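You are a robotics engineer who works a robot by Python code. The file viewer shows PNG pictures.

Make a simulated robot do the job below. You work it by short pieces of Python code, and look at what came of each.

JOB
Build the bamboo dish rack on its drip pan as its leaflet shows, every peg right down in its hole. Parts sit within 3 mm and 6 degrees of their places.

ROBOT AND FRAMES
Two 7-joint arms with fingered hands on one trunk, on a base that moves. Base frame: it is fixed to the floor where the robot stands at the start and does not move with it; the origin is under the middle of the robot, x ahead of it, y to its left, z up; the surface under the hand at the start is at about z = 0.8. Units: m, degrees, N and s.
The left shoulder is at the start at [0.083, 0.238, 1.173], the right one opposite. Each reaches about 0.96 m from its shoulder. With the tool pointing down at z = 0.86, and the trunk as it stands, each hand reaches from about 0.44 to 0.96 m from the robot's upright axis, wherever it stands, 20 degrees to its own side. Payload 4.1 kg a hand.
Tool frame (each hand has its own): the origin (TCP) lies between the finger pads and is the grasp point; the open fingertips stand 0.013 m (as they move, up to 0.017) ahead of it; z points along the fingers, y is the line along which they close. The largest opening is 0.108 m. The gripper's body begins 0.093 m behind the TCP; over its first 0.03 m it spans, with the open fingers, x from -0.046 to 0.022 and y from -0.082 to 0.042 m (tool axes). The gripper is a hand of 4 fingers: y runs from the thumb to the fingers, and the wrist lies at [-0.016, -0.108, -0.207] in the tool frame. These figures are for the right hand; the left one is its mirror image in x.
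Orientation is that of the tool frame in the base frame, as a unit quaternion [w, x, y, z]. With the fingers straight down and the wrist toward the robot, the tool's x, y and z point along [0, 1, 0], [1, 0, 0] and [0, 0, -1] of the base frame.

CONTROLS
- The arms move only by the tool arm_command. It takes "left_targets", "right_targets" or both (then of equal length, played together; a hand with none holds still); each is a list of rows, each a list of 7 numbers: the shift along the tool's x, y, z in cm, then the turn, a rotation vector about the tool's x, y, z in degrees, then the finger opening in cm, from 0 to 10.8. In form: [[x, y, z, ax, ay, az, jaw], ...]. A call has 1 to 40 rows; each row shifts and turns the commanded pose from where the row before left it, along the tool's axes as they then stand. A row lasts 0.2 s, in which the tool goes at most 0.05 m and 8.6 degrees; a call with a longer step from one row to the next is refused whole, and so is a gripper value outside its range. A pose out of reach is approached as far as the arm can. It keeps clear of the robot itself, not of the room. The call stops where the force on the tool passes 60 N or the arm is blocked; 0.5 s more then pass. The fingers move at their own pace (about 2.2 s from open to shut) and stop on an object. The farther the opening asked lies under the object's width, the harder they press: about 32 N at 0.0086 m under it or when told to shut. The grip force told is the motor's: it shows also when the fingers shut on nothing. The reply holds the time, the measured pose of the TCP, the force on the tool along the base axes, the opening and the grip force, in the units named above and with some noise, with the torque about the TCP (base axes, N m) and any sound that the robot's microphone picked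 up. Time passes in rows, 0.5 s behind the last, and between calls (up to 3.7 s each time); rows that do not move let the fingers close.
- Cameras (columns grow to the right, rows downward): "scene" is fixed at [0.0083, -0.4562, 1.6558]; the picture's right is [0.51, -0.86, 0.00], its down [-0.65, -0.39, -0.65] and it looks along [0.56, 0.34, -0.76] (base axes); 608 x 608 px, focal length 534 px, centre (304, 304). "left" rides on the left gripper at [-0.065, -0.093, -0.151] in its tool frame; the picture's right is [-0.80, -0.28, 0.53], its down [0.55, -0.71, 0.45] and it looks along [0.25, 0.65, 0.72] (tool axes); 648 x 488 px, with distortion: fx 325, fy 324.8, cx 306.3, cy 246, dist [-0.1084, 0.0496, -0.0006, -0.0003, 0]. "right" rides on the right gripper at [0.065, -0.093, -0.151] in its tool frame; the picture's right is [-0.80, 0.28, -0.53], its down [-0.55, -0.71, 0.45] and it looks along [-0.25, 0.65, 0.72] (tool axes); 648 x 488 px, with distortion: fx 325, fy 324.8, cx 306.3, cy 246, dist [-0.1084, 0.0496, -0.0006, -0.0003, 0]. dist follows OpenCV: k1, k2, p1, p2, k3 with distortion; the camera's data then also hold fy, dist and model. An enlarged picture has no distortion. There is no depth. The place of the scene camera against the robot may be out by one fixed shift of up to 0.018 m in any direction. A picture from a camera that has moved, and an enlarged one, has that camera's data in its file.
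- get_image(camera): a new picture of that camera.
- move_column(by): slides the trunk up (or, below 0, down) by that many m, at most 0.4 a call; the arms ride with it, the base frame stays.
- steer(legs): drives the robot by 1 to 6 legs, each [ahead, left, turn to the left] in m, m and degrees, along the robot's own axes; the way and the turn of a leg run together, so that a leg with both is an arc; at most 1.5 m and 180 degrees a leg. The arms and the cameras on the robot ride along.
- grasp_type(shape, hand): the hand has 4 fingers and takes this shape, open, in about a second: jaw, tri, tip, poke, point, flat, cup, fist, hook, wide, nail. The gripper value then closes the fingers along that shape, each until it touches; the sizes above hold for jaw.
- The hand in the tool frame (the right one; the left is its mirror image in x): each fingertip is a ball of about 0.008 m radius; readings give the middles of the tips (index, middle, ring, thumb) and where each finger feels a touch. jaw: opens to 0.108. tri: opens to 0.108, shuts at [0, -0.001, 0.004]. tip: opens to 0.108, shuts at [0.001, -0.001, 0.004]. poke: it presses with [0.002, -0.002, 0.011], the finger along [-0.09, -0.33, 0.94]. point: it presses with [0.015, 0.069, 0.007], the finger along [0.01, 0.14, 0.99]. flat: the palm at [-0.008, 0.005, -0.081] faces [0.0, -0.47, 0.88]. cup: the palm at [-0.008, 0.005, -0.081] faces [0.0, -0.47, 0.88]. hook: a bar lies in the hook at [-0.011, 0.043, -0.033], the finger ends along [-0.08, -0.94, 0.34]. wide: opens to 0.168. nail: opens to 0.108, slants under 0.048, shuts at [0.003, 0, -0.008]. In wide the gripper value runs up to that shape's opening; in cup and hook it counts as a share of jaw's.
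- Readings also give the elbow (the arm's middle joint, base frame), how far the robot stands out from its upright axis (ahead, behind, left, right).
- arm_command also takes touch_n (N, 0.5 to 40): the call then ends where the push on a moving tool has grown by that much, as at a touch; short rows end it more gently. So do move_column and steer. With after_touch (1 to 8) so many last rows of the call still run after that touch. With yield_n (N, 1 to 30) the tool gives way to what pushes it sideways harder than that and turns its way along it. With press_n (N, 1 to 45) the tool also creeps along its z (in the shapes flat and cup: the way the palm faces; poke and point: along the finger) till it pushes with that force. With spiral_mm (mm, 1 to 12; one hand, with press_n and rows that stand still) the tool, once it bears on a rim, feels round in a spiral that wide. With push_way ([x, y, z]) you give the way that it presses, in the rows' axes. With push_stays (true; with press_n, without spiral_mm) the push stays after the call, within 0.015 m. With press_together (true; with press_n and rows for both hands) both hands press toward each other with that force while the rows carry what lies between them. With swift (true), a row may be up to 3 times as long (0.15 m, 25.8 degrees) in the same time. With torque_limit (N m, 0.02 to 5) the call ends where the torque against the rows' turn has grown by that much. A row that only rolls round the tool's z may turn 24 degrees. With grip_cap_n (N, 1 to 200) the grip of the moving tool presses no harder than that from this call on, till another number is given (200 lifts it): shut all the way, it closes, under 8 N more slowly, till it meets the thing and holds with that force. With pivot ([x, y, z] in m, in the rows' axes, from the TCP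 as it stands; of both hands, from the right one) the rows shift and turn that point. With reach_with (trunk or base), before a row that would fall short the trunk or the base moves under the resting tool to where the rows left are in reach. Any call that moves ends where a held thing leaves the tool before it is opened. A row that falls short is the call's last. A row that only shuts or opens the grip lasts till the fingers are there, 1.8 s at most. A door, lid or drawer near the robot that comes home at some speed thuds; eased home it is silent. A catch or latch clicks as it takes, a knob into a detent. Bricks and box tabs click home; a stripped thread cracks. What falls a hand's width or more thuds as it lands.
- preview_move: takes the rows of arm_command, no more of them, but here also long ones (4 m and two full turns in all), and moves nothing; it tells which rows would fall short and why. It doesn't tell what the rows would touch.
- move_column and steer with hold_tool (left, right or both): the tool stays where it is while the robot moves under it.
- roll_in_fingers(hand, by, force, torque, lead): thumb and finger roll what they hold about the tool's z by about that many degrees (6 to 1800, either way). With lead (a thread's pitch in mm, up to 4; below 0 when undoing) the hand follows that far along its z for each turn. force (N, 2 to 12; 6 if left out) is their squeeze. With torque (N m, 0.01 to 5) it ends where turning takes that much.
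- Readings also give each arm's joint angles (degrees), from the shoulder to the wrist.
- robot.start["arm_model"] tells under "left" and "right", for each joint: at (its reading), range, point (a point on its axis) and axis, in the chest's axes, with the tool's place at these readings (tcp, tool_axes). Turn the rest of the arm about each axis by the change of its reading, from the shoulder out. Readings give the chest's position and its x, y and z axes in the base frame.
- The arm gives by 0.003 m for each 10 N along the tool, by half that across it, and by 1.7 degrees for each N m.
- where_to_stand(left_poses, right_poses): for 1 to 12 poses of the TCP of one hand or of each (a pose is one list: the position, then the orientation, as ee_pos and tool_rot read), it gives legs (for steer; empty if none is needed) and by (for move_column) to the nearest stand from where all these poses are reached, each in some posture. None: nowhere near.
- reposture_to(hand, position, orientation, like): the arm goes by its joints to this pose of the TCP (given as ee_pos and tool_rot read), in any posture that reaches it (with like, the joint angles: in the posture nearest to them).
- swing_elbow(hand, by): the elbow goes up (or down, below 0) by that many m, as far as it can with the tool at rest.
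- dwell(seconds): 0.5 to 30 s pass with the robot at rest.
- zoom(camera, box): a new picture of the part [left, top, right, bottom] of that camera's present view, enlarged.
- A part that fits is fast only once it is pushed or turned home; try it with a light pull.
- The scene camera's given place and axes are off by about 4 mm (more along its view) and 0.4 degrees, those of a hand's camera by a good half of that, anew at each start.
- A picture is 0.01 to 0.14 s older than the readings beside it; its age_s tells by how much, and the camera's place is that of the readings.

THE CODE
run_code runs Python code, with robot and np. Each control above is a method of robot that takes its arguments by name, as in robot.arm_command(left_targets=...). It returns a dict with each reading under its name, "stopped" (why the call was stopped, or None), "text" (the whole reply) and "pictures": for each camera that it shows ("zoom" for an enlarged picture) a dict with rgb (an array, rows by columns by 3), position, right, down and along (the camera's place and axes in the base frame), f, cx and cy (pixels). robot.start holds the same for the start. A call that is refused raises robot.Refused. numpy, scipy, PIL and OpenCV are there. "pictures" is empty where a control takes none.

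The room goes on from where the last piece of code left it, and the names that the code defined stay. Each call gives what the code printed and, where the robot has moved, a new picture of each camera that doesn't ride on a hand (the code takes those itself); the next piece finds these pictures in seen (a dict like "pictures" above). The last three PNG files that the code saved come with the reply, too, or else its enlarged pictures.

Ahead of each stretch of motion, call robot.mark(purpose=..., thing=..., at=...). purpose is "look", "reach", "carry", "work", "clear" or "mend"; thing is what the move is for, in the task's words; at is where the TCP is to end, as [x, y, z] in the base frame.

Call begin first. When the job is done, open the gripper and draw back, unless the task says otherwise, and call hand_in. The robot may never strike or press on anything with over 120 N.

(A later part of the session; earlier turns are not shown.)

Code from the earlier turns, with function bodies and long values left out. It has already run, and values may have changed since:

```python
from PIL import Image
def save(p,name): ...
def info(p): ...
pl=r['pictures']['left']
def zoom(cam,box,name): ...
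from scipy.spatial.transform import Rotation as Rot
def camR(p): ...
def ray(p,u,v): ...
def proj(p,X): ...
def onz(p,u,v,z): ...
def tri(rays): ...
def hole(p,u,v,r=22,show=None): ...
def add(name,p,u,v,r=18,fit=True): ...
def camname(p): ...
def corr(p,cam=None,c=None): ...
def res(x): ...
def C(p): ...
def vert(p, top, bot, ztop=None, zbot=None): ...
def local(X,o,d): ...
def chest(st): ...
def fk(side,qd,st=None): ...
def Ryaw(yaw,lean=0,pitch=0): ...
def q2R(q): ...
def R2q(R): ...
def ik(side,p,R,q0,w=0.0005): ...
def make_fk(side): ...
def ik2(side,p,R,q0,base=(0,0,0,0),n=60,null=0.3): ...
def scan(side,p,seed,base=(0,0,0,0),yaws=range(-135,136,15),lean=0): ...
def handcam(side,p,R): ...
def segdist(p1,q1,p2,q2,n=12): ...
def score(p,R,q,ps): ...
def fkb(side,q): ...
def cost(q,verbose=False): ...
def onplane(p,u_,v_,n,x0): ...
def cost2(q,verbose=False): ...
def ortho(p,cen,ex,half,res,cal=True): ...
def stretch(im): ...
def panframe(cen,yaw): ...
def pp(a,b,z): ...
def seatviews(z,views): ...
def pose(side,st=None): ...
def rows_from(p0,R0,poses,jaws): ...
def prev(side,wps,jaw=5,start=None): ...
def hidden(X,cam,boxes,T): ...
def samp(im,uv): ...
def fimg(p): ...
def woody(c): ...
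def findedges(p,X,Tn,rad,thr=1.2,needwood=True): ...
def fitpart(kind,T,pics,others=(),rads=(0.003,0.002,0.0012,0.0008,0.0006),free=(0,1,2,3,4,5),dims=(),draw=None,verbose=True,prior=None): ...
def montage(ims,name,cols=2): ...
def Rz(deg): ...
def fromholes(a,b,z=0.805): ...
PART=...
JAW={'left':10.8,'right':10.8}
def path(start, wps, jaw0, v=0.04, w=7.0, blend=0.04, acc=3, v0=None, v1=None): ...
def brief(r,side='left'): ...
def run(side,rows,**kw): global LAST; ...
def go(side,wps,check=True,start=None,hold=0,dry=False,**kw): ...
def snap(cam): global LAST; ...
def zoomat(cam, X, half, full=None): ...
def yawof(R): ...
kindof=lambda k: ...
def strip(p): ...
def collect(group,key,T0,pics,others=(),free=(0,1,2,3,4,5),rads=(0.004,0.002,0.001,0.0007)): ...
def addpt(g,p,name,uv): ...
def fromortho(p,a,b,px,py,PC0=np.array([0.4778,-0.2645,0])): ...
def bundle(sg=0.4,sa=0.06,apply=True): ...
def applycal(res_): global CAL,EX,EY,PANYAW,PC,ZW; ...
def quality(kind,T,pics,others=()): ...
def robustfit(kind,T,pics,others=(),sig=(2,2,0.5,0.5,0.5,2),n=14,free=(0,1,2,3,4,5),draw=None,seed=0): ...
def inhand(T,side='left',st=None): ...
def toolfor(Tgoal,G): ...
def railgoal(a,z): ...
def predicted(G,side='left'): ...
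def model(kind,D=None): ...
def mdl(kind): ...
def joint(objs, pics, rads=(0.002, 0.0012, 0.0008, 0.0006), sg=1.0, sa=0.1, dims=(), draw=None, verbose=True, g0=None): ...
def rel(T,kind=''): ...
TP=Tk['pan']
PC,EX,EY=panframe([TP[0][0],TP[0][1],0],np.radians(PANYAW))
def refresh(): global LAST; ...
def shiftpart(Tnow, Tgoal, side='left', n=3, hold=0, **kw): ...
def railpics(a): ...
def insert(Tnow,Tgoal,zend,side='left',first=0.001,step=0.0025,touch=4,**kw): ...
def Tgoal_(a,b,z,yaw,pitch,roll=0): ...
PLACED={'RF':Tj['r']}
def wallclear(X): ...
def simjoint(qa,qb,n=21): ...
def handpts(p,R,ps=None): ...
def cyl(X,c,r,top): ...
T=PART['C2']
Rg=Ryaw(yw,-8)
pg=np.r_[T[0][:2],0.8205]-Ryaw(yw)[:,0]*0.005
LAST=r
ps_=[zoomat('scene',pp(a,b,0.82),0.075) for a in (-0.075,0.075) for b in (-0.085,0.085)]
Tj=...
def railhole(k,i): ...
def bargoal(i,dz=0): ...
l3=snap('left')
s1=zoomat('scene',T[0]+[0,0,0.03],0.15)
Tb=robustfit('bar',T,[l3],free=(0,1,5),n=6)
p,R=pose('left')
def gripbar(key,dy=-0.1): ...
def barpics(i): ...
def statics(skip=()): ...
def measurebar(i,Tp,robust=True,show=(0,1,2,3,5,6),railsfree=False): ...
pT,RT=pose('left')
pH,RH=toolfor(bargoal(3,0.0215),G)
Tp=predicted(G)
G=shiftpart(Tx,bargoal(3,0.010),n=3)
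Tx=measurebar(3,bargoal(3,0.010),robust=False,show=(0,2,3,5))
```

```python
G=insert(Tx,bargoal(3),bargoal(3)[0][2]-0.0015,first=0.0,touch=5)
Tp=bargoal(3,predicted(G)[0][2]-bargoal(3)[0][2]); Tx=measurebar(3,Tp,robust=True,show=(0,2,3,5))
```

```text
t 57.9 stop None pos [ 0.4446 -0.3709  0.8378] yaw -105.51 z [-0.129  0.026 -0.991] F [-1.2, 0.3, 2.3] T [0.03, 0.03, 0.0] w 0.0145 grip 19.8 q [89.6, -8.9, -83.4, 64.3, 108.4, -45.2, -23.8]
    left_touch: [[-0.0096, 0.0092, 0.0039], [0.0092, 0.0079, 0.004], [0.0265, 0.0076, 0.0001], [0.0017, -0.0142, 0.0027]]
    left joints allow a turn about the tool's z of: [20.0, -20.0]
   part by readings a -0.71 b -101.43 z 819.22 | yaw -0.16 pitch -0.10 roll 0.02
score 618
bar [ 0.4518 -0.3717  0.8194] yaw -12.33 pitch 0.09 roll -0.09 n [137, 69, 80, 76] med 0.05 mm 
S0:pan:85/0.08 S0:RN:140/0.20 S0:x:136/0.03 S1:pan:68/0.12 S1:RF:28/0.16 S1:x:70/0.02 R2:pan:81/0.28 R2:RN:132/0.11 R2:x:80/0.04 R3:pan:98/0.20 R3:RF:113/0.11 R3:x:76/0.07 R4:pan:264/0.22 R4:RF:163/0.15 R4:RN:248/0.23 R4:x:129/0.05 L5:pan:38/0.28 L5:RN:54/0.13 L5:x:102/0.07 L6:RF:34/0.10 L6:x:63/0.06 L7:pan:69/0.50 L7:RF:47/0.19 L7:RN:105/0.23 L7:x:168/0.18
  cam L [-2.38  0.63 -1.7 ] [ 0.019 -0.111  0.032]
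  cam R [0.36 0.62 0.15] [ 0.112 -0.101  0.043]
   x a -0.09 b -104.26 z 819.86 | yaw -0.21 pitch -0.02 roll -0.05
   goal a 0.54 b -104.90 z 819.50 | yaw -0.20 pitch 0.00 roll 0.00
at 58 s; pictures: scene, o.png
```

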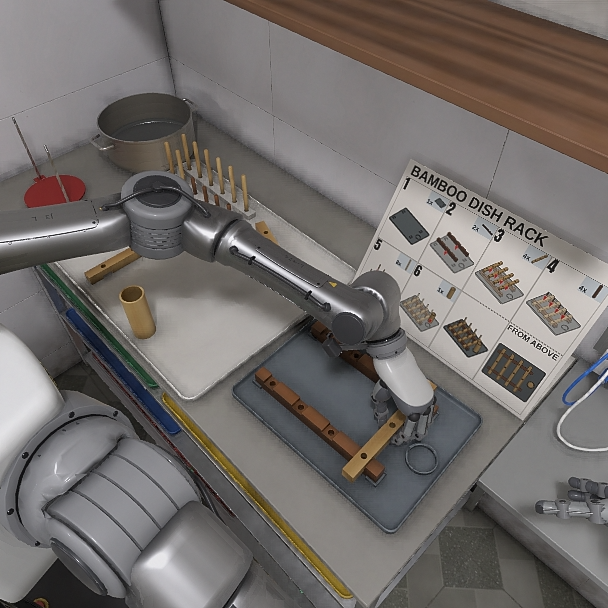

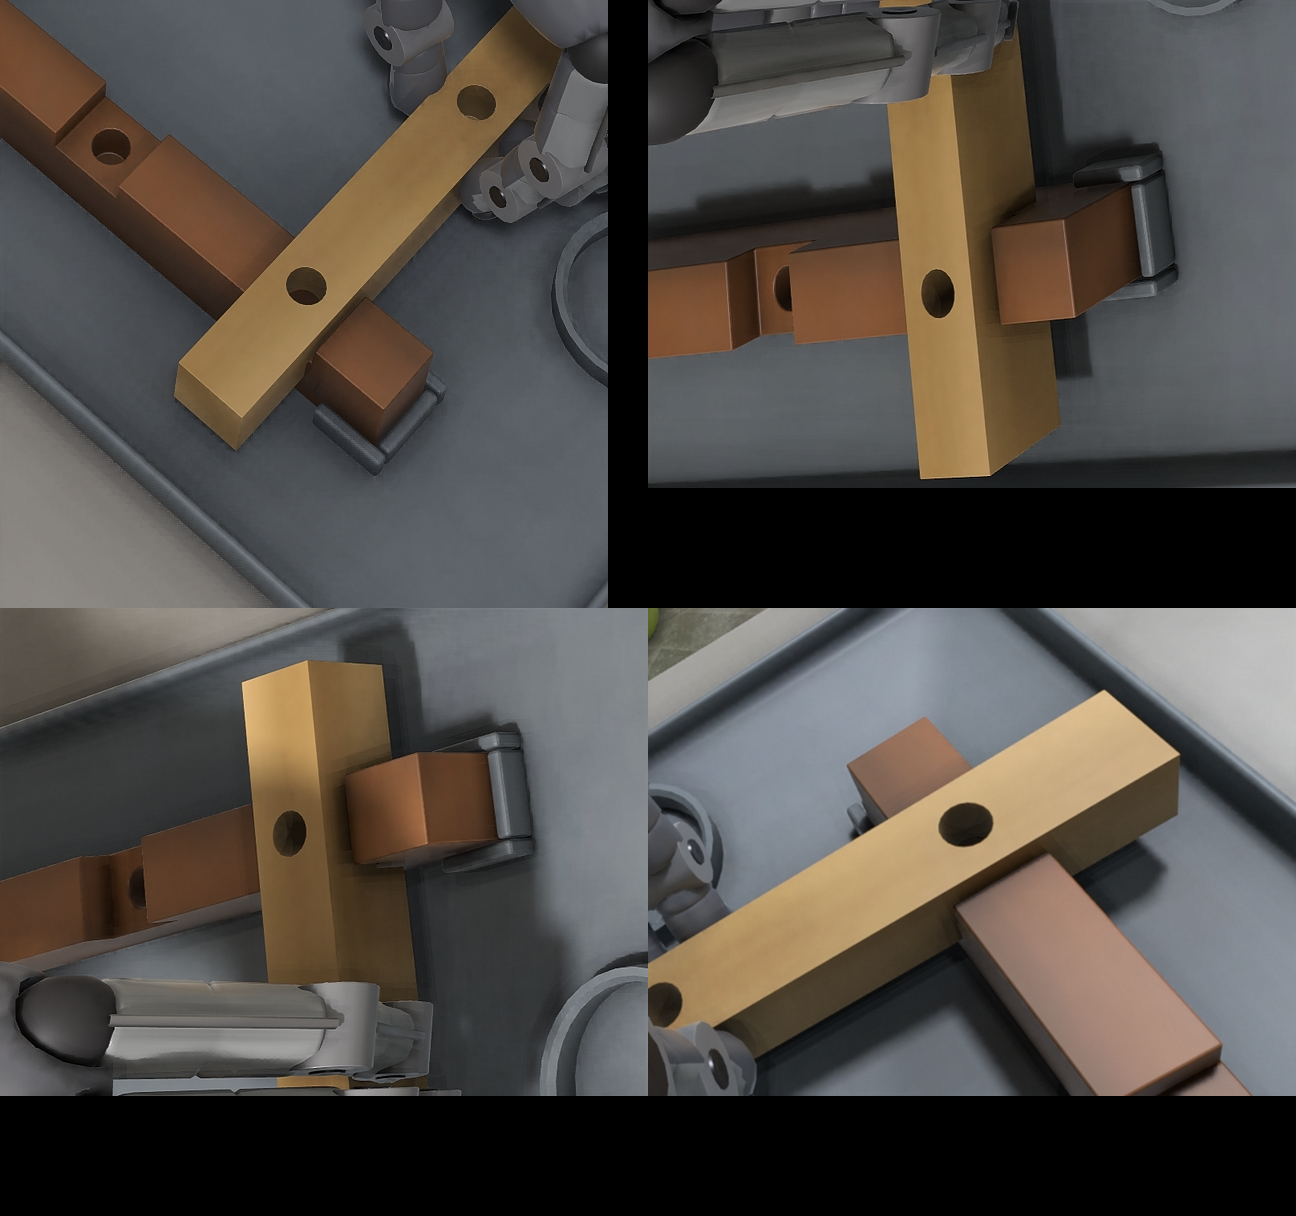

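```python
PLACED['X3']=Tx
def reading(side,st=None):
    st=st or LAST; return np.array(st[side+'_ee_pos'],float),q2R(st[side+'_tool_rot'])
EST={'left':reading('left'),'right':reading('right')}
EST['left']=(EST['left'][0]+EY*-0.0014,EST['left'][1])
def pose(side,st=None): return (EST[side][0].copy(),EST[side][1].copy()) if st is None else reading(side,st)
def run(side,rows,gain=0.3,**kw):
    global LAST
    r=robot.arm_command(**{side+'_targets':rows},**kw); LAST=r; JAW[side]=rows[-1][6]
    p,R=EST[side]; pm,Rm_=reading(side)
    for x in rows: p=p+R@np.array(x[:3])/100; R=R@Rot.from_rotvec(np.radians(x[3:6])).as_matrix()
    if r['stopped'] is not None or 'press_n' in kw or 'yield_n' in kw or np.linalg.norm(pm-p)>0.006: EST[side]=(pm,Rm_)
    else: EST[side]=(p+gain*(pm-p),Rot.from_rotvec(gain*Rot.from_matrix(Rm_@R.T).as_rotvec()).as_matrix()@R)
    brief(r,side); print('   reading-cmd mm',((pm-p)*1e3).round(1)); return r
def bargrasp(key,dyaw):
    T=PART[key]; yw=yawof(T[1])+dyaw-3.3; return np.r_[T[0][:2],0.822]-Ryaw(yw)[:,0]*0.005+Ryaw(yw)[:,1]*0.0005,Ryaw(yw,-8)
def tonextbar(key,dyaw,name,prevname,via=None):
    pg,Rg=bargrasp(key,dyaw); p0,R0=pose('left'); T=PART[key]
    robot.mark(purpose='clear',thing=prevname,at=(p0+[0,0,0.05]).tolist())
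    run('left',[[0,0,0,0,0,0,3.4]])
    p0,R0=pose('left'); robot.mark(purpose='reach',thing=name,at=pg.tolist())
    wps=[(p0+[0,0,0.06],R0,4.0)]+(via or [])+[(pg+[0,0,0.07],Rg,4.2),(pg,Rg,4.2)]
    r=go('left',wps,v=0.042,blend=[0.04]+[0.1]*len(via or [])+[0.04])
    l3=snap('left'); s1=zoomat('scene',T[0]+[0,0,0.03],0.15); montage([l3,s1],'o.png')
    Tb=robustfit('bar',T,[l3],free=(0,1,5),n=6); Ta=fitpart('bar',T,[s1],free=(0,1,5)); p,R=reading('left'); print('was',T[0],'in tool',R.T@(Tb[0]+[0,0,0.0174]-p))
tonextbar('C1',-90,'second crossbar','first crossbar')
ps_=[zoomat('scene',pp(a,b,0.82),0.075) for a in (-0.075,0.075) for b in (-0.085,0.085)]
def resurvey(ps_=None):
    global TP
    ps_=ps_ or [zoomat('scene',pp(a,b,0.82),0.075) for a in (-0.075,0.075) for b in (-0.085,0.085)]
    o={'pan':['pan',TP,(0,1,5)]}
    for k,T in PLACED.items(): o[k]=['rail' if k[0]=='R' else 'bar',(np.r_[T[0][:2],0.8064 if k[0]=='R' else 0.8197],Rz(yawof(T[1]))),(0,1,5)]
    Tj,_,_=joint(o,ps_,rads=(0.0015,0.001,0.0006))
    for k in PLACED: PLACED[k]=Tj[k]
    for i in range(4): print(i,rel(bargoal(i)),round(np.linalg.norm(railhole('RN',i)-railhole('RF',i))*1e3,2))
resurvey(ps_)
```

```text
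t 59.3 stop None pos [ 0.4446 -0.3728  0.8371] yaw -105.51 z [-0.129  0.026 -0.991] F [-0.3, 0.0, -0.8] T [-0.01, -0.03, 0.02] w 0.0341 grip 0.1 q [89.5, -8.9, -83.5, 64.3, 108.3, -45.0, -23.7]
    left_mean force: [-0.47, -0.17, 0.92]
    right_mean force: [-0.04, 0.11, 0.1]
    left joints allow a turn about the tool's z of: [20.0, -20.0]
   reading-cmd mm [ 0.3 -0.5 -0.7]
t 63.2 stop None pos [0.7116 0.0184 0.8197] yaw -37.68 z [-0.095 -0.109 -0.989] F [0.1, 0.3, 1.2] T [0.02, -0.02, 0.06] w 0.0406 grip 0.1 q [84.6, 39.4, -105.6, 90.7, 61.9, -23.0, 56.0]
    left_touch: [-, [0.0146, 0.0265, 0.0125], -, -]
    left joints allow a turn about the tool's z of: [10.0, -140.0]
   reading-cmd mm [ 2.6 -0.1 -2.3]
   rows 17 err mm [ 0.79 -0.04 -0.69] deg [ 0.02  0.18 -0.05]
score 200
bar [0.7121 0.0222 0.8046] yaw 55.73 pitch 0.00 roll 0.00 n [187] med 0.20 mm 
bar [0.7116 0.0228 0.8046] yaw 55.77 pitch 0.00 roll 0.00 n [182] med 0.05 mm 
was [0.7116 0.0228 0.8046] in tool [ 0.003  -0.002  -0.0027]
S0:pan:68/0.05 S0:RN:161/0.08 S0:X3:145/0.02 S1:pan:35/0.05 S1:RF:5/0.02 S1:RN:230/0.08 S2:pan:81/0.08 S2:RF:174/0.09 S2:X3:142/0.02 S3:pan:35/0.09 S3:RF:233/0.09 S3:RN:6/0.09
   pan a 0.09 b -0.03 z 814.17 | yaw -0.00 pitch 0.00 roll 0.00
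   RF a 75.51 b 0.02 z 806.40 | yaw 89.93 pitch 0.00 roll 0.00
   RN a -74.72 b 0.61 z 806.40 | yaw 90.02 pitch 0.00 roll 0.00
   X3 a -0.03 b -104.22 z 819.70 | yaw -0.20 pitch 0.00 roll 0.00
0 a 0.44 b 105.31 z 819.50 | yaw -0.22 pitch 0.00 roll 0.00 150.41
1 a 0.41 b 35.31 z 819.50 | yaw -0.22 pitch 0.00 roll 0.00 150.29
2 a 0.38 b -34.69 z 819.50 | yaw -0.22 pitch 0.00 roll 0.00 150.18
3 a 0.36 b -104.69 z 819.50 | yaw -0.22 pitch 0.00 roll 0.00 150.07
at 63 s; pictures: scene, o.png
```

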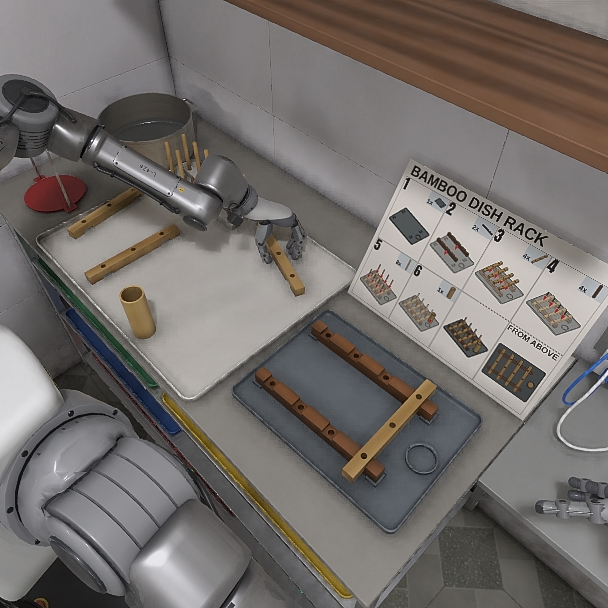

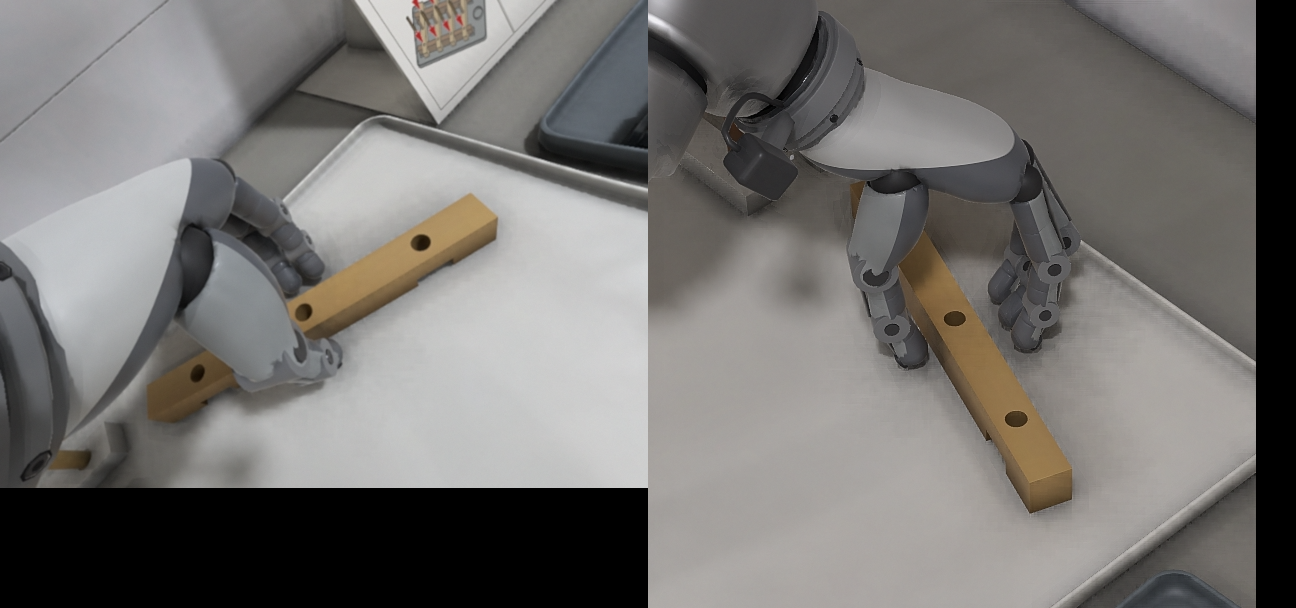

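```python
def gripbar(key,dy=-0.1,dz=0):
    T=PART[key]; r=run('left',[[0,dy,dz,0,0,0,3.0],[0,0,0,0,0,0,0]],grip_cap_n=20)
    assert 0.012<r['left_gripper_width']<0.024
    s1=zoomat('scene',T[0]+[0,0,0.02],0.15)
    Ta=robustfit('bar',T,[s1],free=(0,1,5),n=6)
    if Ta[1][:,0]@pose('left')[1][:,0]<0: Ta=(Ta[0],Ta[1]@Rz(180))
    G=inhand(Ta); print(G[0],np.degrees(np.arctan2(G[1][1,0],G[1][0,0]))); return G
def carrybar(G,i,name,via=None):
    pT,RT=pose('left'); pH,RH=toolfor(bargoal(i,0.0215),G)
    robot.mark(purpose='carry',thing=name,at=toolfor(bargoal(i),G)[0].tolist())
    r=go('left',[(pT+[0,0,0.06],RT,0)]+(via or [])+[(pH+[0,0.005,0.04],RH,0),(pH,RH,0)],v=0.038,blend=[0.04]+[0.1]*len(via or [])+[0.035])
    Tp=predicted(G); print('pred',rel(Tp)); return measurebar(i,Tp,show=(0,2,3,5))
G=gripbar('C1',-0.1,-0.2); Tx=carrybar(G,2,'second crossbar')
```

```text
t 64.5 stop None pos [0.7116 0.0192 0.8206] yaw -37.82 z [-0.095 -0.113 -0.989] F [0.9, 0.1, -0.7] T [0.01, 0.02, 0.02] w 0.0147 grip 19.6 q [84.7, 39.6, -105.6, 90.8, 62.2, -22.9, 55.7]
    left_touch: [[-0.0096, 0.01, 0.0048], [0.0085, 0.0074, 0.0046], [0.0278, 0.0072, 0.001], [0.0013, -0.0122, 0.0033]]
    left joints allow a turn about the tool's z of: [10.0, -140.0]
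   reading-cmd mm [ 2.5 -0.1 -2.7]
score 277
bar [0.7123 0.022  0.8046] yaw 56.51 pitch 0.00 roll 0.00 n [170] med 0.05 mm 
[0.0061 0.0003 0.0172] -4.191079007779775
t 68.3 stop None pos [ 0.4639 -0.3022  0.8579] yaw -106.49 z [-0.137  0.042 -0.99 ] F [-0.4, 0.3, -0.6] T [-0.02, -0.01, 0.03] w 0.0138 grip 20.0 q [90.6, 3.1, -85.1, 78.3, 110.2, -44.4, -22.4]
    left_touch: [[-0.0096, 0.01, 0.0049], [0.0099, 0.0086, 0.0043], [0.0268, 0.007, 0.0003], [0.0015, -0.0132, 0.003]]
    left joints allow a turn about the tool's z of: [40.0, -20.0]
   reading-cmd mm [ 0.3  0.4 -1. ]
   rows 16 err mm [ 0.08  0.12 -0.31] deg [-0.04  0.02  0.01]
pred a 0.44 b -34.56 z 840.69 | yaw -0.22 pitch 0.01 roll -0.04
score 673
bar [ 0.4678 -0.3024  0.8422] yaw -11.80 pitch -1.41 roll 0.74 n [141, 78, 87, 86] med 0.04 mm 
S0:pan:17/0.08 S0:RN:171/0.07 S0:X3:84/0.04 S0:x:140/0.05 S1:pan:52/0.13 S1:RF:62/0.06 S1:X3:96/0.03 S1:x:81/0.05 R2:pan:7/0.22 R2:RN:154/0.22 R2:X3:86/0.02 R2:x:87/0.02 R3:pan:12/0.25 R3:RF:139/0.15 R3:X3:88/0.03 R3:x:85/0.06 R4:pan:287/0.24 R4:RF:186/0.15 R4:RN:204/0.26 R4:X3:182/0.07 R4:x:160/0.07 L5:RN:74/0.24 L5:X3:60/0.05 L5:x:102/0.09 L6:RF:47/0.10 L6:X3:13/0.08 L6:x:77/0.09 L7:pan:60/0.64 L7:RF:61/0.23 L7:RN:145/0.27 L7:X3:98/0.30 L7:x:196/0.25
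  cam L [-1.33 -1.18 -2.06] [-0.164 -0.004  0.012]
  cam R [0.54 0.21 0.41] [ 0.062 -0.144  0.024]
   x a 0.96 b -33.10 z 842.70 | yaw 0.34 pitch -1.50 roll 0.80
   goal a 0.38 b -34.69 z 819.50 | yaw -0.22 pitch 0.00 roll 0.00
at 68 s; pictures: scene, o.png
```

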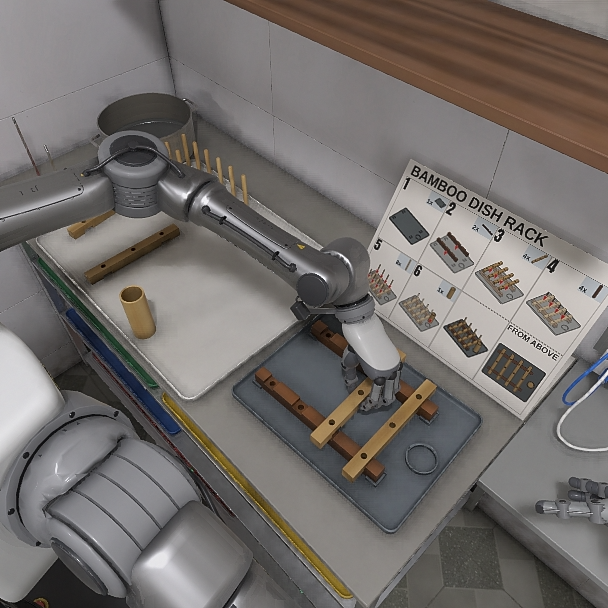

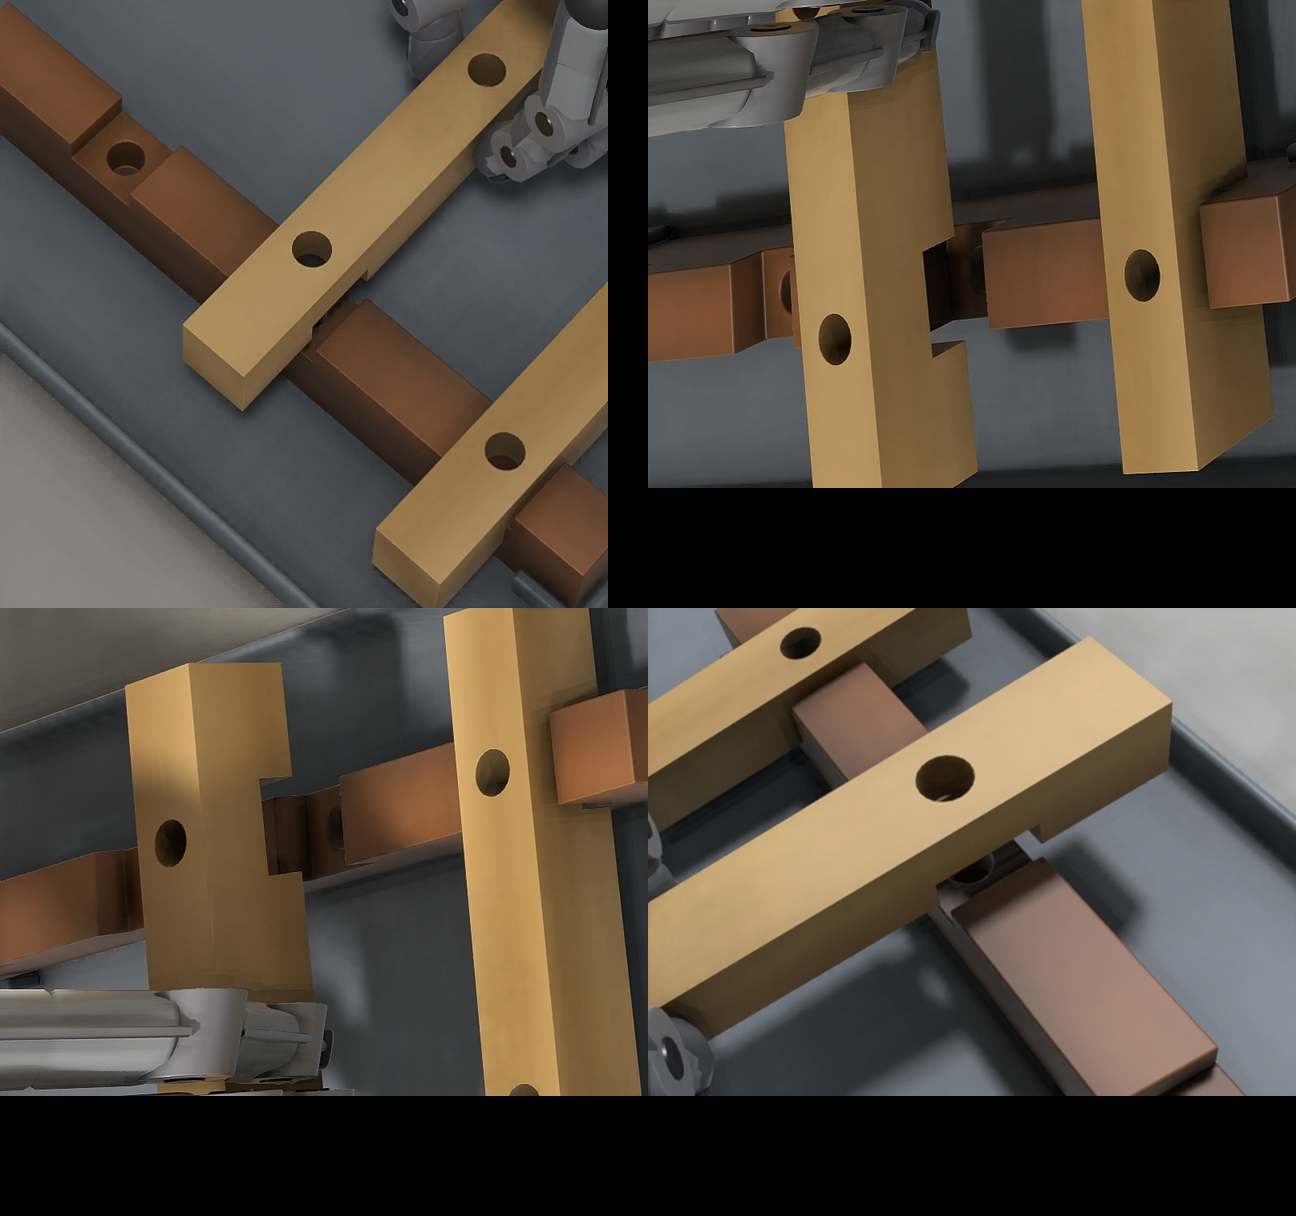

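```python
def errs(T,goal):
    d=T[0]-goal[0]; return np.r_[d@EX*1e3,d@EY*1e3,d[2]*1e3,np.degrees(Rot.from_matrix(T[1]@goal[1].T).as_rotvec())]
def seatbar(i,Tx):
    shiftpart(Tx,bargoal(i,0.0103),n=3)
    Tx=measurebar(i,bargoal(i,0.0103),robust=False,show=(0,2,3,5)); e=errs(Tx,bargoal(i)); print('errs',e.round(2))
    if np.abs(e[:2]).max()>1.6 or np.abs(e[3:]).max()>1.0: return Tx,False
    G=insert(Tx,bargoal(i),bargoal(i)[0][2]-0.0015,first=0.0,touch=5)
    Tp=bargoal(i,max(0,predicted(G)[0][2]-bargoal(i)[0][2])); Tx=measurebar(i,Tp,robust=True,show=(0,2,3,5)); e=errs(Tx,bargoal(i)); print('errs',e.round(2))
    return Tx,bool(e[2]<1.0 and np.abs(e[3:5]).max()<0.5)
Tx,ok=seatbar(2,Tx); print(ok)
```

```text
t 69.4 stop None pos [ 0.4634 -0.305   0.8455] yaw -106.91 z [-0.161  0.038 -0.986] F [-0.1, -0.5, -0.2] T [-0.02, -0.03, 0.03] w 0.0138 grip 19.7 q [89.4, 1.9, -85.2, 75.3, 113.0, -45.0, -26.0]
    left_touch: [[-0.0088, 0.0099, 0.005], [0.01, 0.0087, 0.0037], [0.0268, 0.007, -0.0001], [0.0003, -0.0134, 0.0028]]
    left joints allow a turn about the tool's z of: [40.0, -20.0]
   reading-cmd mm [ 0.1 -1.3 -0.3]
   err mm [ 0.04 -0.38 -0.1 ] deg [ 0.03 -0.05  0.05]
S0:pan:17/0.10 S0:RN:168/0.07 S0:X3:84/0.04 S0:x:142/0.04 S1:pan:51/0.13 S1:RF:62/0.07 S1:X3:96/0.03 S1:x:77/0.02 R2:pan:8/0.26 R2:RN:150/0.17 R2:X3:86/0.04 R2:x:82/0.05 R3:pan:8/0.42 R3:RF:142/0.11 R3:X3:87/0.04 R3:x:83/0.08 R4:pan:269/0.26 R4:RF:180/0.19 R4:RN:195/0.24 R4:X3:187/0.09 R4:x:159/0.07 L5:RN:73/0.23 L5:X3:64/0.09 L5:x:104/0.06 L6:RF:41/0.14 L6:X3:6/0.10 L6:x:77/0.07 L7:pan:53/0.78 L7:RF:55/0.20 L7:RN:139/0.16 L7:X3:94/0.35 L7:x:190/0.18
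  cam L [-1.68 -0.21 -1.77] [-0.033 -0.033 -0.089]
  cam R [0.81 0.15 0.62] [ 0.042 -0.177  0.042]
   x a 0.73 b -34.46 z 829.43 | yaw -0.14 pitch -0.03 roll 0.19
   goal a 0.38 b -34.69 z 819.50 | yaw -0.22 pitch 0.00 roll 0.00
errs [ 0.35  0.22  9.93  0.18 -0.07  0.09]
t 71.1 stop stopped in row 6 (left hand): the force on the tool changed by as much as was asked; the commanded pose now lies on the row's line, as far along as the tool got pos [ 0.462  -0.3042  0.8396] yaw -106.91 z [-0.16   0.038 -0.986] F [1.1, 1.6, -1.0] T [-0.02, -0.01, -0.02] w 0.0138 grip 19.5 q [89.1, 1.5, -85.3, 75.0, 112.6, -44.9, -26.0]
    left_touch: [[-0.009, 0.0101, 0.0048], [0.0091, 0.0087, 0.0044], [0.0273, 0.0074, 0.0002], [0.0008, -0.013, 0.0037]]
    left joints allow a turn about the tool's z of: [40.0, -20.0]
    stopped in row 6 (left hand): the force on the tool changed by as much as was asked; the commanded pose now lies on the row's line, as far along as the tool got
   reading-cmd mm [-0.9  0.   5.3]
   part by readings a -0.47 b -34.79 z 823.31 | yaw -0.02 pitch -0.24 roll 0.29
score 595
bar [ 0.4675 -0.3048  0.825 ] yaw -12.15 pitch 0.08 roll 0.03 n [134, 76, 68, 60] med 0.03 mm 
S0:pan:17/0.22 S0:RN:143/0.37 S0:X3:41/0.30 S0:x:136/0.17 S1:pan:51/0.14 S1:RF:58/0.22 S1:X3:96/0.30 S1:x:76/0.14 R2:pan:10/0.20 R2:RN:139/0.20 R2:X3:86/0.08 R2:x:76/0.03 R3:pan:3/0.38 R3:RF:136/0.14 R3:X3:88/0.04 R3:x:75/0.05 R4:pan:279/0.26 R4:RF:173/0.16 R4:RN:186/0.22 R4:X3:182/0.05 R4:x:139/0.11 L5:RN:68/0.20 L5:X3:62/0.15 L5:x:105/0.18 L6:RF:44/0.11 L6:X3:5/0.24 L6:x:74/0.11 L7:pan:45/0.35 L7:RF:49/0.20 L7:RN:125/0.25 L7:X3:90/0.37 L7:x:189/0.17
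  cam L [-1.64 -0.33 -1.53] [-0.43  -0.017  0.111]
  cam R [ 0.26 -0.05  0.77] [-0.055 -0.125  0.094]
   x a 0.51 b -35.57 z 825.80 | yaw -0.04 pitch 0.13 roll 0.12
   goal a 0.38 b -34.69 z 819.50 | yaw -0.22 pitch 0.00 roll 0.00
errs [ 0.13 -0.89  6.3   0.14  0.1   0.18]
False
at 71 s; pictures: scene, o.png
```

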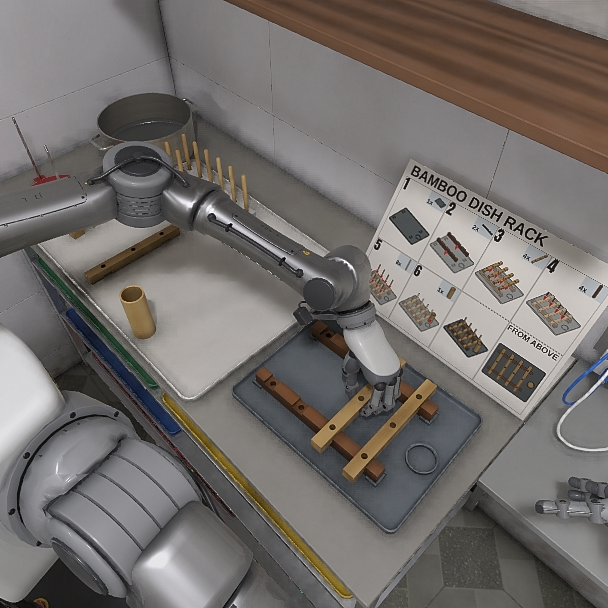

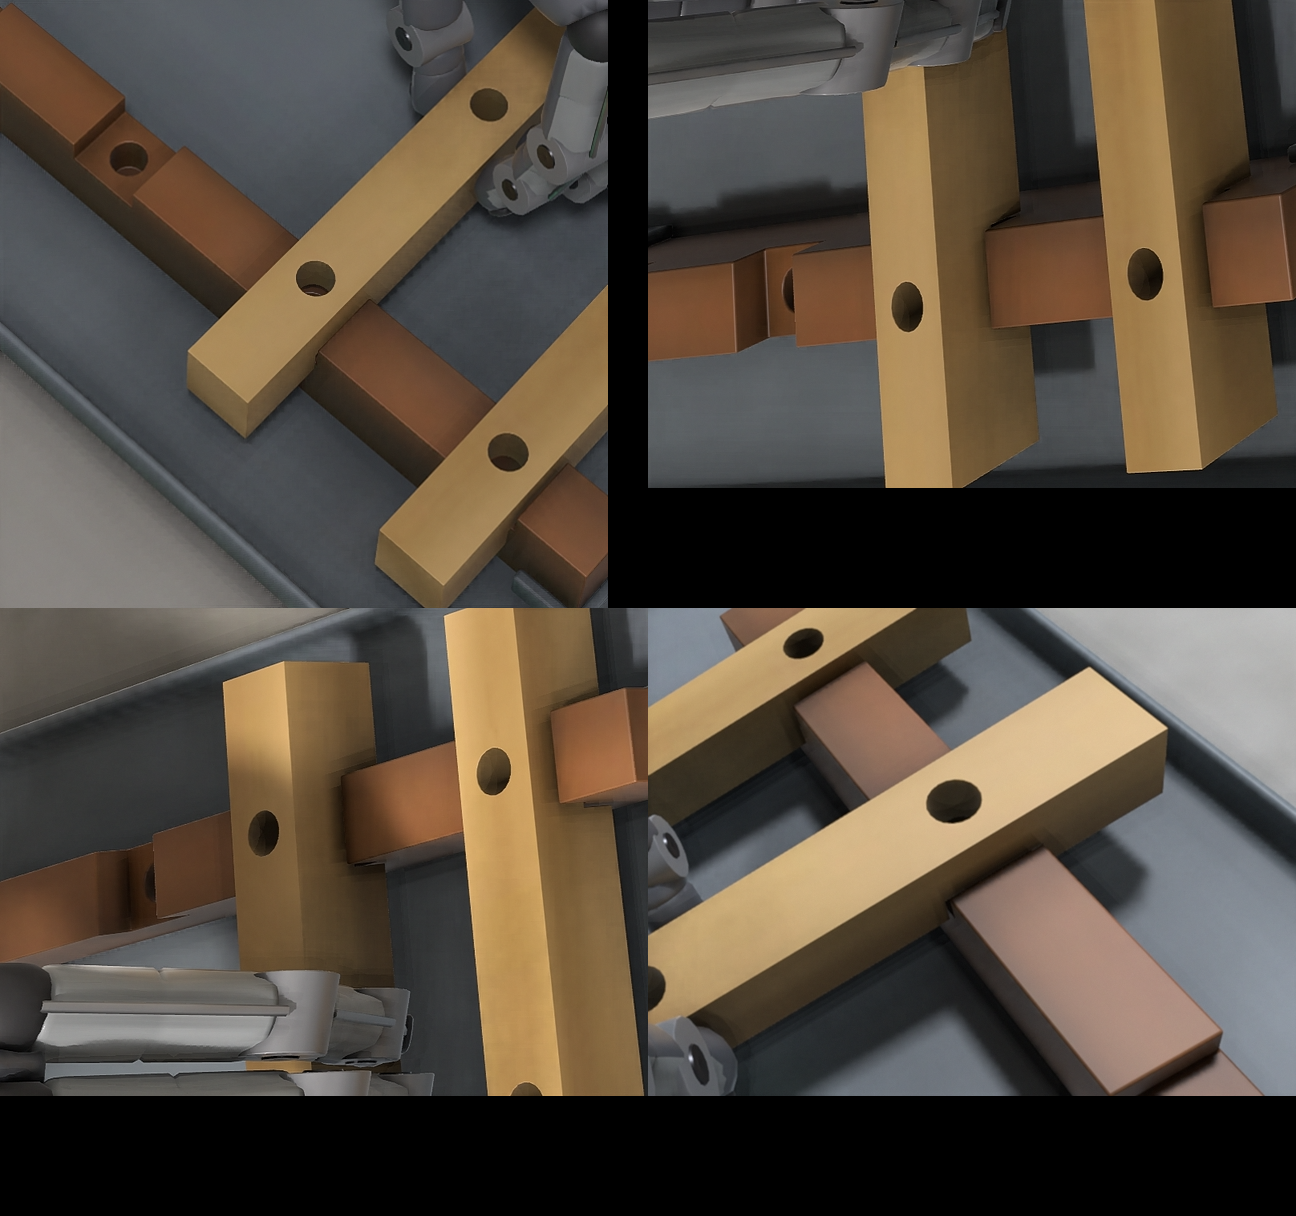

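```python
def measurebar(i,Tp,robust=True,show=(0,2,3,5),free=True,verbose=False):
    pics=barpics(i); oth=[('rail',PLACED['RF']),('rail',PLACED['RN'])]
    if robust: Tp=robustfit('bar',Tp,pics[:4],oth,n=10,sig=(1.5,1.5,1.5,1,0.7,0.7))
    o=statics(); o['x']=['bar',Tp,range(6)]
    if free:
        for k in PLACED: o[k][2]=(0,1,5)
        o['pan'][2]=(0,1,5); pics=pics+[zoomat('scene',pp(0,-0.13,0.82),0.13),zoomat('scene',pp(-0.06,0.1,0.82),0.06)]
    Tj,gp,_=joint(o,pics,rads=(0.003,0.002,0.0012,0.0008,0.0006),verbose=False)
    for k in Tj:
        print('  ',k,rel(Tj[k]))
        if k in PLACED: PLACED[k]=Tj[k]
    print('   goal',rel(bargoal(i)))
    montage([pics[k] for k in show],'o.png'); return Tj['x']
Tx=measurebar(2,Tx,robust=False)
```

```text
pan a 0.15 b -0.00 z 814.17 | yaw -0.00 pitch 0.00 roll 0.00
   RF a 75.77 b -0.27 z 806.40 | yaw 89.99 pitch 0.00 roll 0.00
   RN a -74.31 b -0.23 z 806.40 | yaw 90.00 pitch 0.00 roll 0.00
   X3 a 0.33 b -104.64 z 819.70 | yaw -0.01 pitch 0.00 roll 0.00
   x a 0.76 b -35.60 z 825.60 | yaw 0.00 pitch 0.04 roll 0.11
   goal a 0.73 b -35.25 z 819.50 | yaw -0.01 pitch 0.00 roll 0.00
at 71 s; pictures: o.png
```

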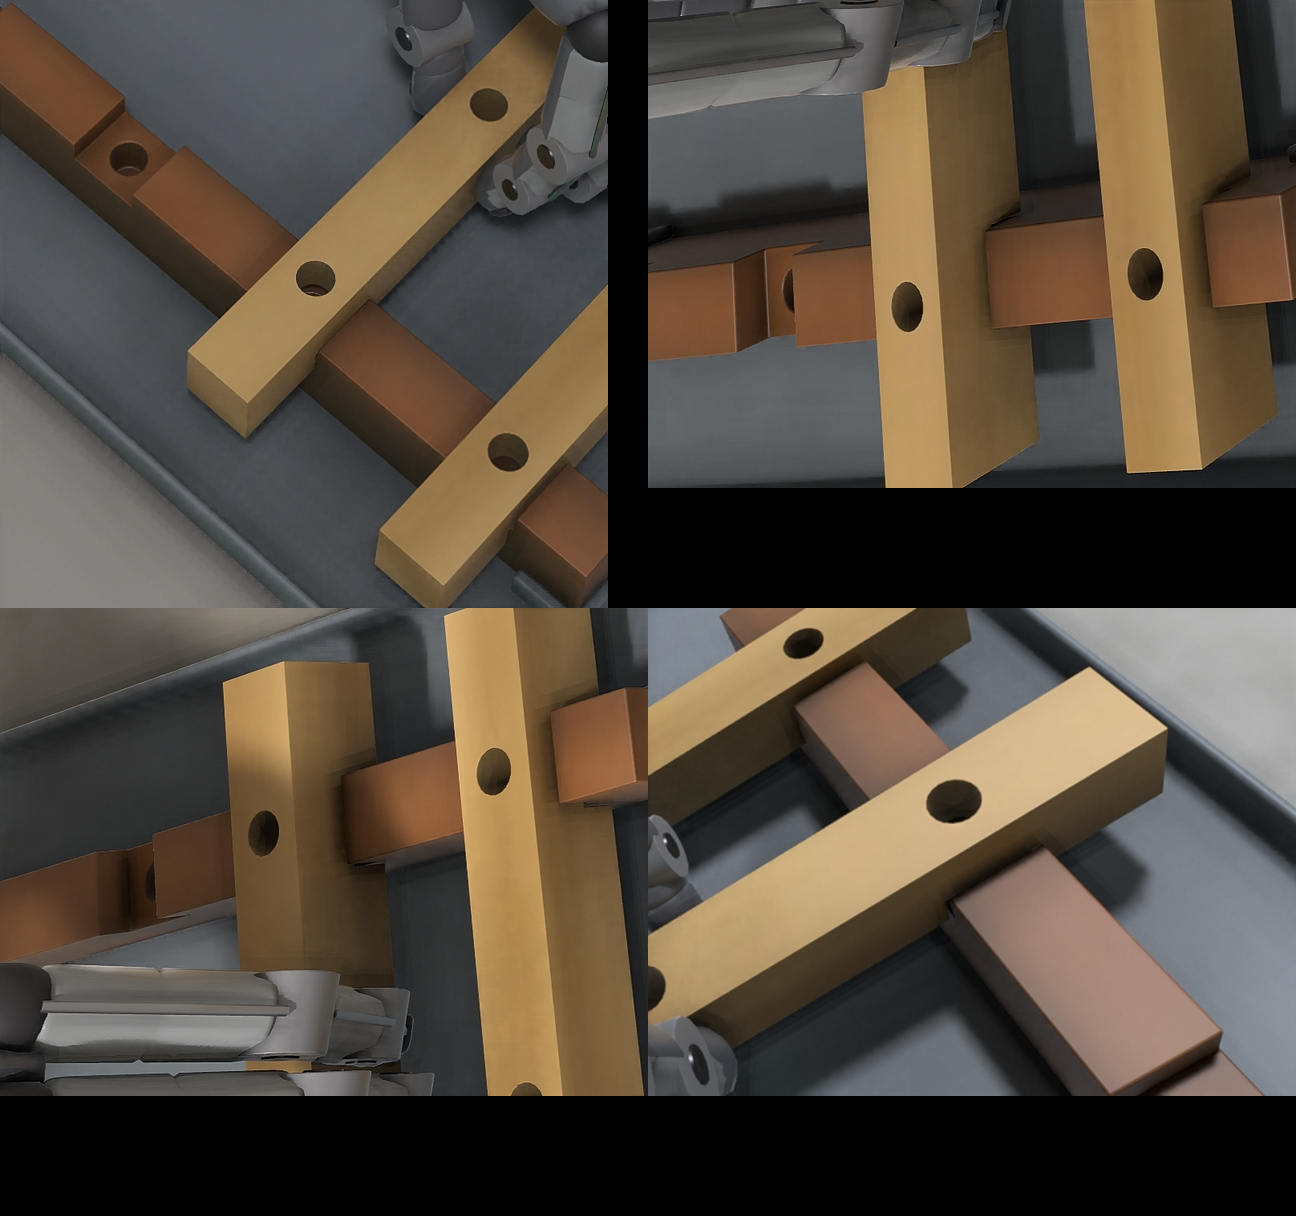

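```python
g=bargoal(2); G=insert(Tx,(g[0]+EY*0.0004-EX*0.0002,g[1]),g[0][2]-0.0015,first=0.0,touch=8)
Tx=measurebar(2,bargoal(2),robust=True); print(errs(Tx,bargoal(2)).round(2))
```

```text
t 72.8 stop None pos [ 0.4623 -0.3058  0.8341] yaw -107.24 z [-0.164  0.035 -0.986] F [1.1, 0.3, 2.6] T [0.06, -0.02, 0.06] w 0.0138 grip 19.5 q [88.2, 1.3, -85.3, 74.7, 112.3, -44.9, -26.8]
    left_touch: [[-0.0088, 0.01, 0.005], [0.0091, 0.0089, 0.004], [0.0273, 0.0071, 0.0002], [0.0015, -0.0122, 0.0022]]
    left joints allow a turn about the tool's z of: [30.0, -20.0]
   reading-cmd mm [ 0.4 -2.4  2.1]
   part by readings a 0.77 b -35.55 z 818.62 | yaw -0.11 pitch 0.08 roll -0.05
score 585
bar [ 0.4665 -0.3044  0.8191] yaw -12.22 pitch 0.06 roll -0.04 n [134, 73, 65, 72] med 0.03 mm 
   pan a 0.11 b -0.01 z 814.17 | yaw -0.00 pitch 0.00 roll 0.00
   RF a 75.31 b -0.33 z 806.40 | yaw 89.96 pitch 0.00 roll 0.00
   RN a -74.73 b -0.26 z 806.40 | yaw 89.95 pitch 0.00 roll 0.00
   X3 a -0.16 b -104.65 z 819.70 | yaw -0.02 pitch 0.00 roll 0.00
   x a -0.22 b -35.48 z 819.74 | yaw -0.08 pitch 0.00 roll 0.01
   goal a 0.26 b -35.30 z 819.50 | yaw -0.03 pitch 0.00 roll 0.00
[-0.48 -0.18  0.24  0.01 -0.   -0.05]
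at 73 s; pictures: scene, o.png
```

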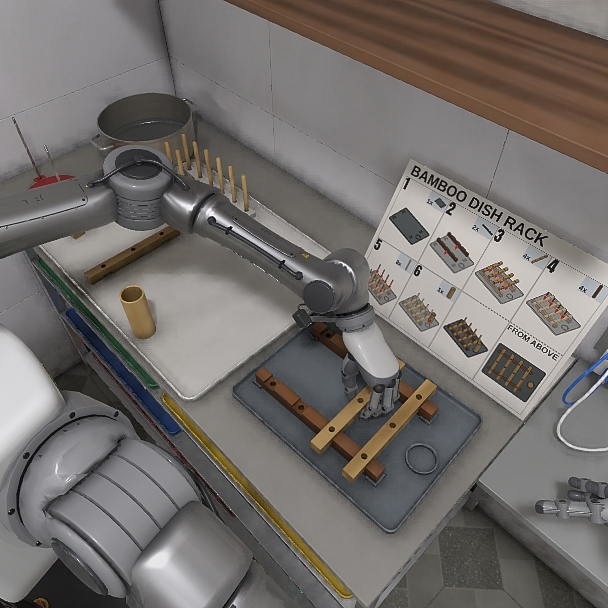

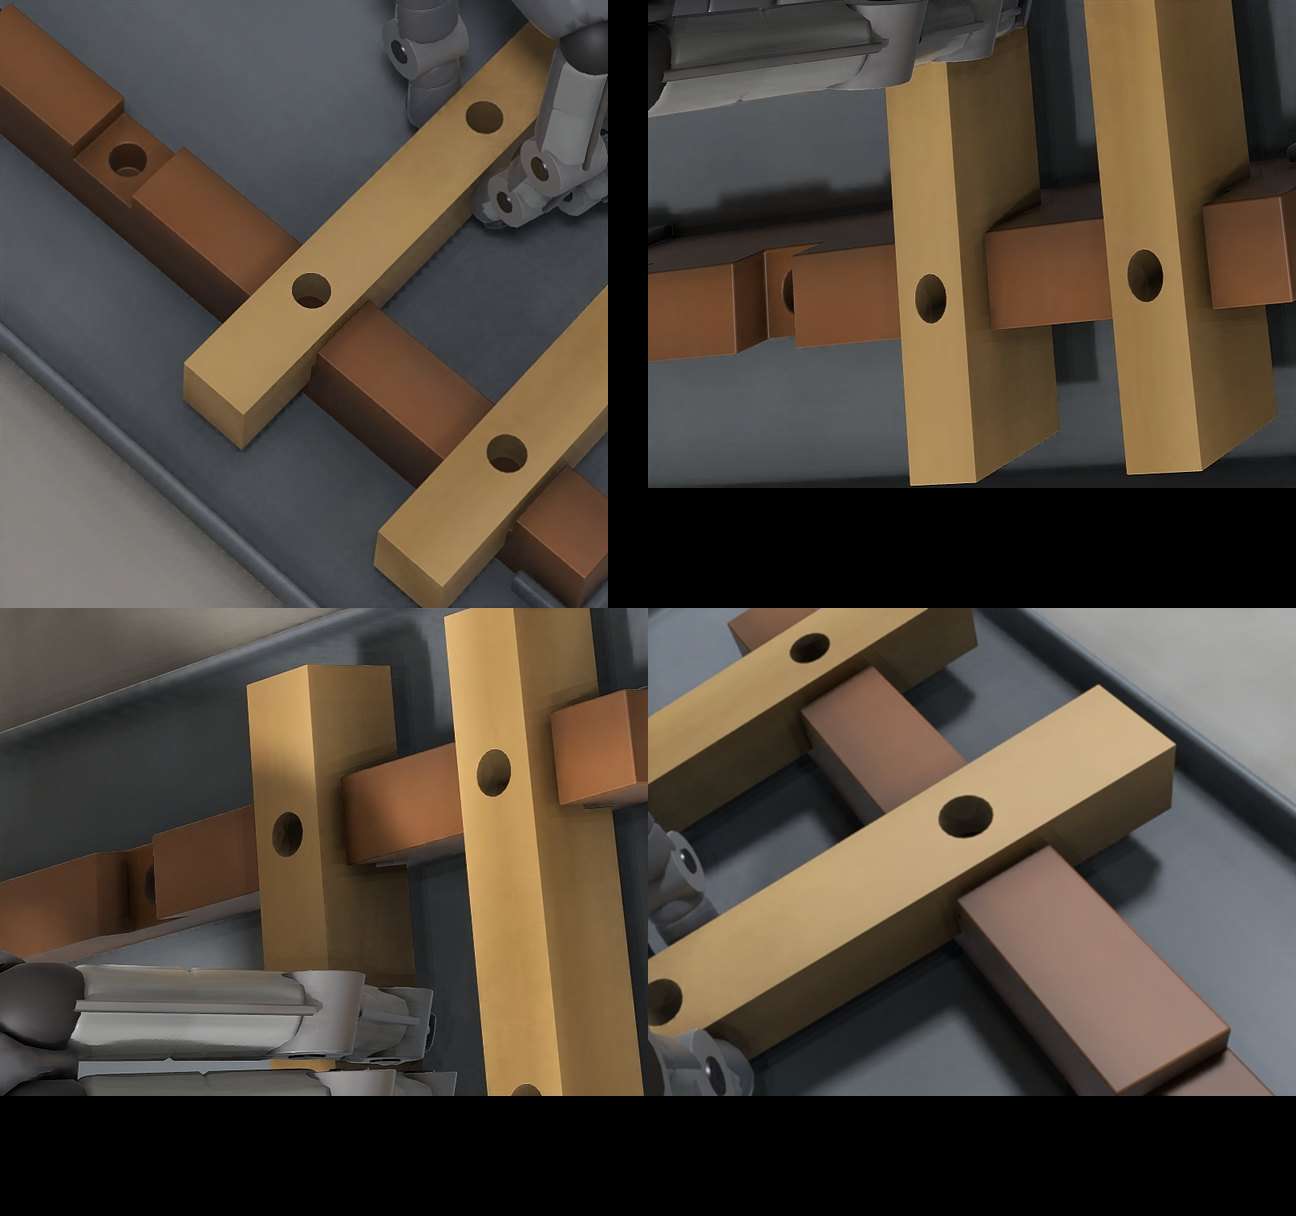

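```python
PLACED['X2']=Tx
sh=zoom('scene',[0,100,120,220],'z1.png'); sh['cam']='S'
print([k for k in seen]); 
im=Image.fromarray(np.asarray(pl['rgb']).astype(np.uint8)).crop((100,300,260,450)).resize((640,600),Image.LANCZOS); im.save('z2.png')
for key in ('C3','C4'):
  for dyaw in (-90,90):
    pg,Rg=bargrasp(key,dyaw)
    for sd in ([60,65,-55,90,120,-85,-65],[75,65,-85,90,130,-75,-75]) if dyaw<0 else ([80,60,-80,100,0,-70,160],):
        q,e,mg,ps=ik2('left',pg,Rg,sd,null=0.02); print(key,dyaw,q.round(),round(e,4),round(mg),'elb',ps[3].round(3),'w',ps[4].round(3),ps[5].round(3),ps[6].round(3))
```

```text
['scene']
C3 -90 [ 52.  64. -56.  94. 116. -80. -72.] 0.0 35 elb [0.32  0.532 1.101] w [0.421 0.492 1.085] [0.625 0.396 1.025] [0.609 0.366 0.981]
C3 -90 [ 66.  67. -77.  93. 127. -70. -79.] 0.0 37 elb [0.339 0.526 1.161] w [0.437 0.486 1.129] [0.625 0.396 1.025] [0.609 0.366 0.981]
C3 90 [  58.   62.  -83.  127.   42. -104.  156.] 0.0 11 elb [0.341 0.516 1.107] w [0.386 0.425 1.064] [0.483 0.215 1.025] [0.499 0.245 0.981]
C4 -90 [ 61.  56. -61.  47. 121. -94. -96.] 0.0 21 elb [0.373 0.486 1.114] w [0.478 0.515 1.096] [0.695 0.561 1.025] [0.684 0.529 0.981]
C4 -90 [ 65.  57. -72.  46. 128. -91. -99.] 0.0 24 elb [0.379 0.483 1.131] w [0.483 0.512 1.11 ] [0.695 0.561 1.025] [0.684 0.529 0.981]
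C4 90 [ 67.  70. -94. 105.  50. -82. 145.] 0.0 27 elb [0.327 0.537 1.169] w [0.406 0.489 1.111] [0.582 0.361 1.025] [0.594 0.393 0.981]
at 73 s; pictures: z1.png, z2.png
```

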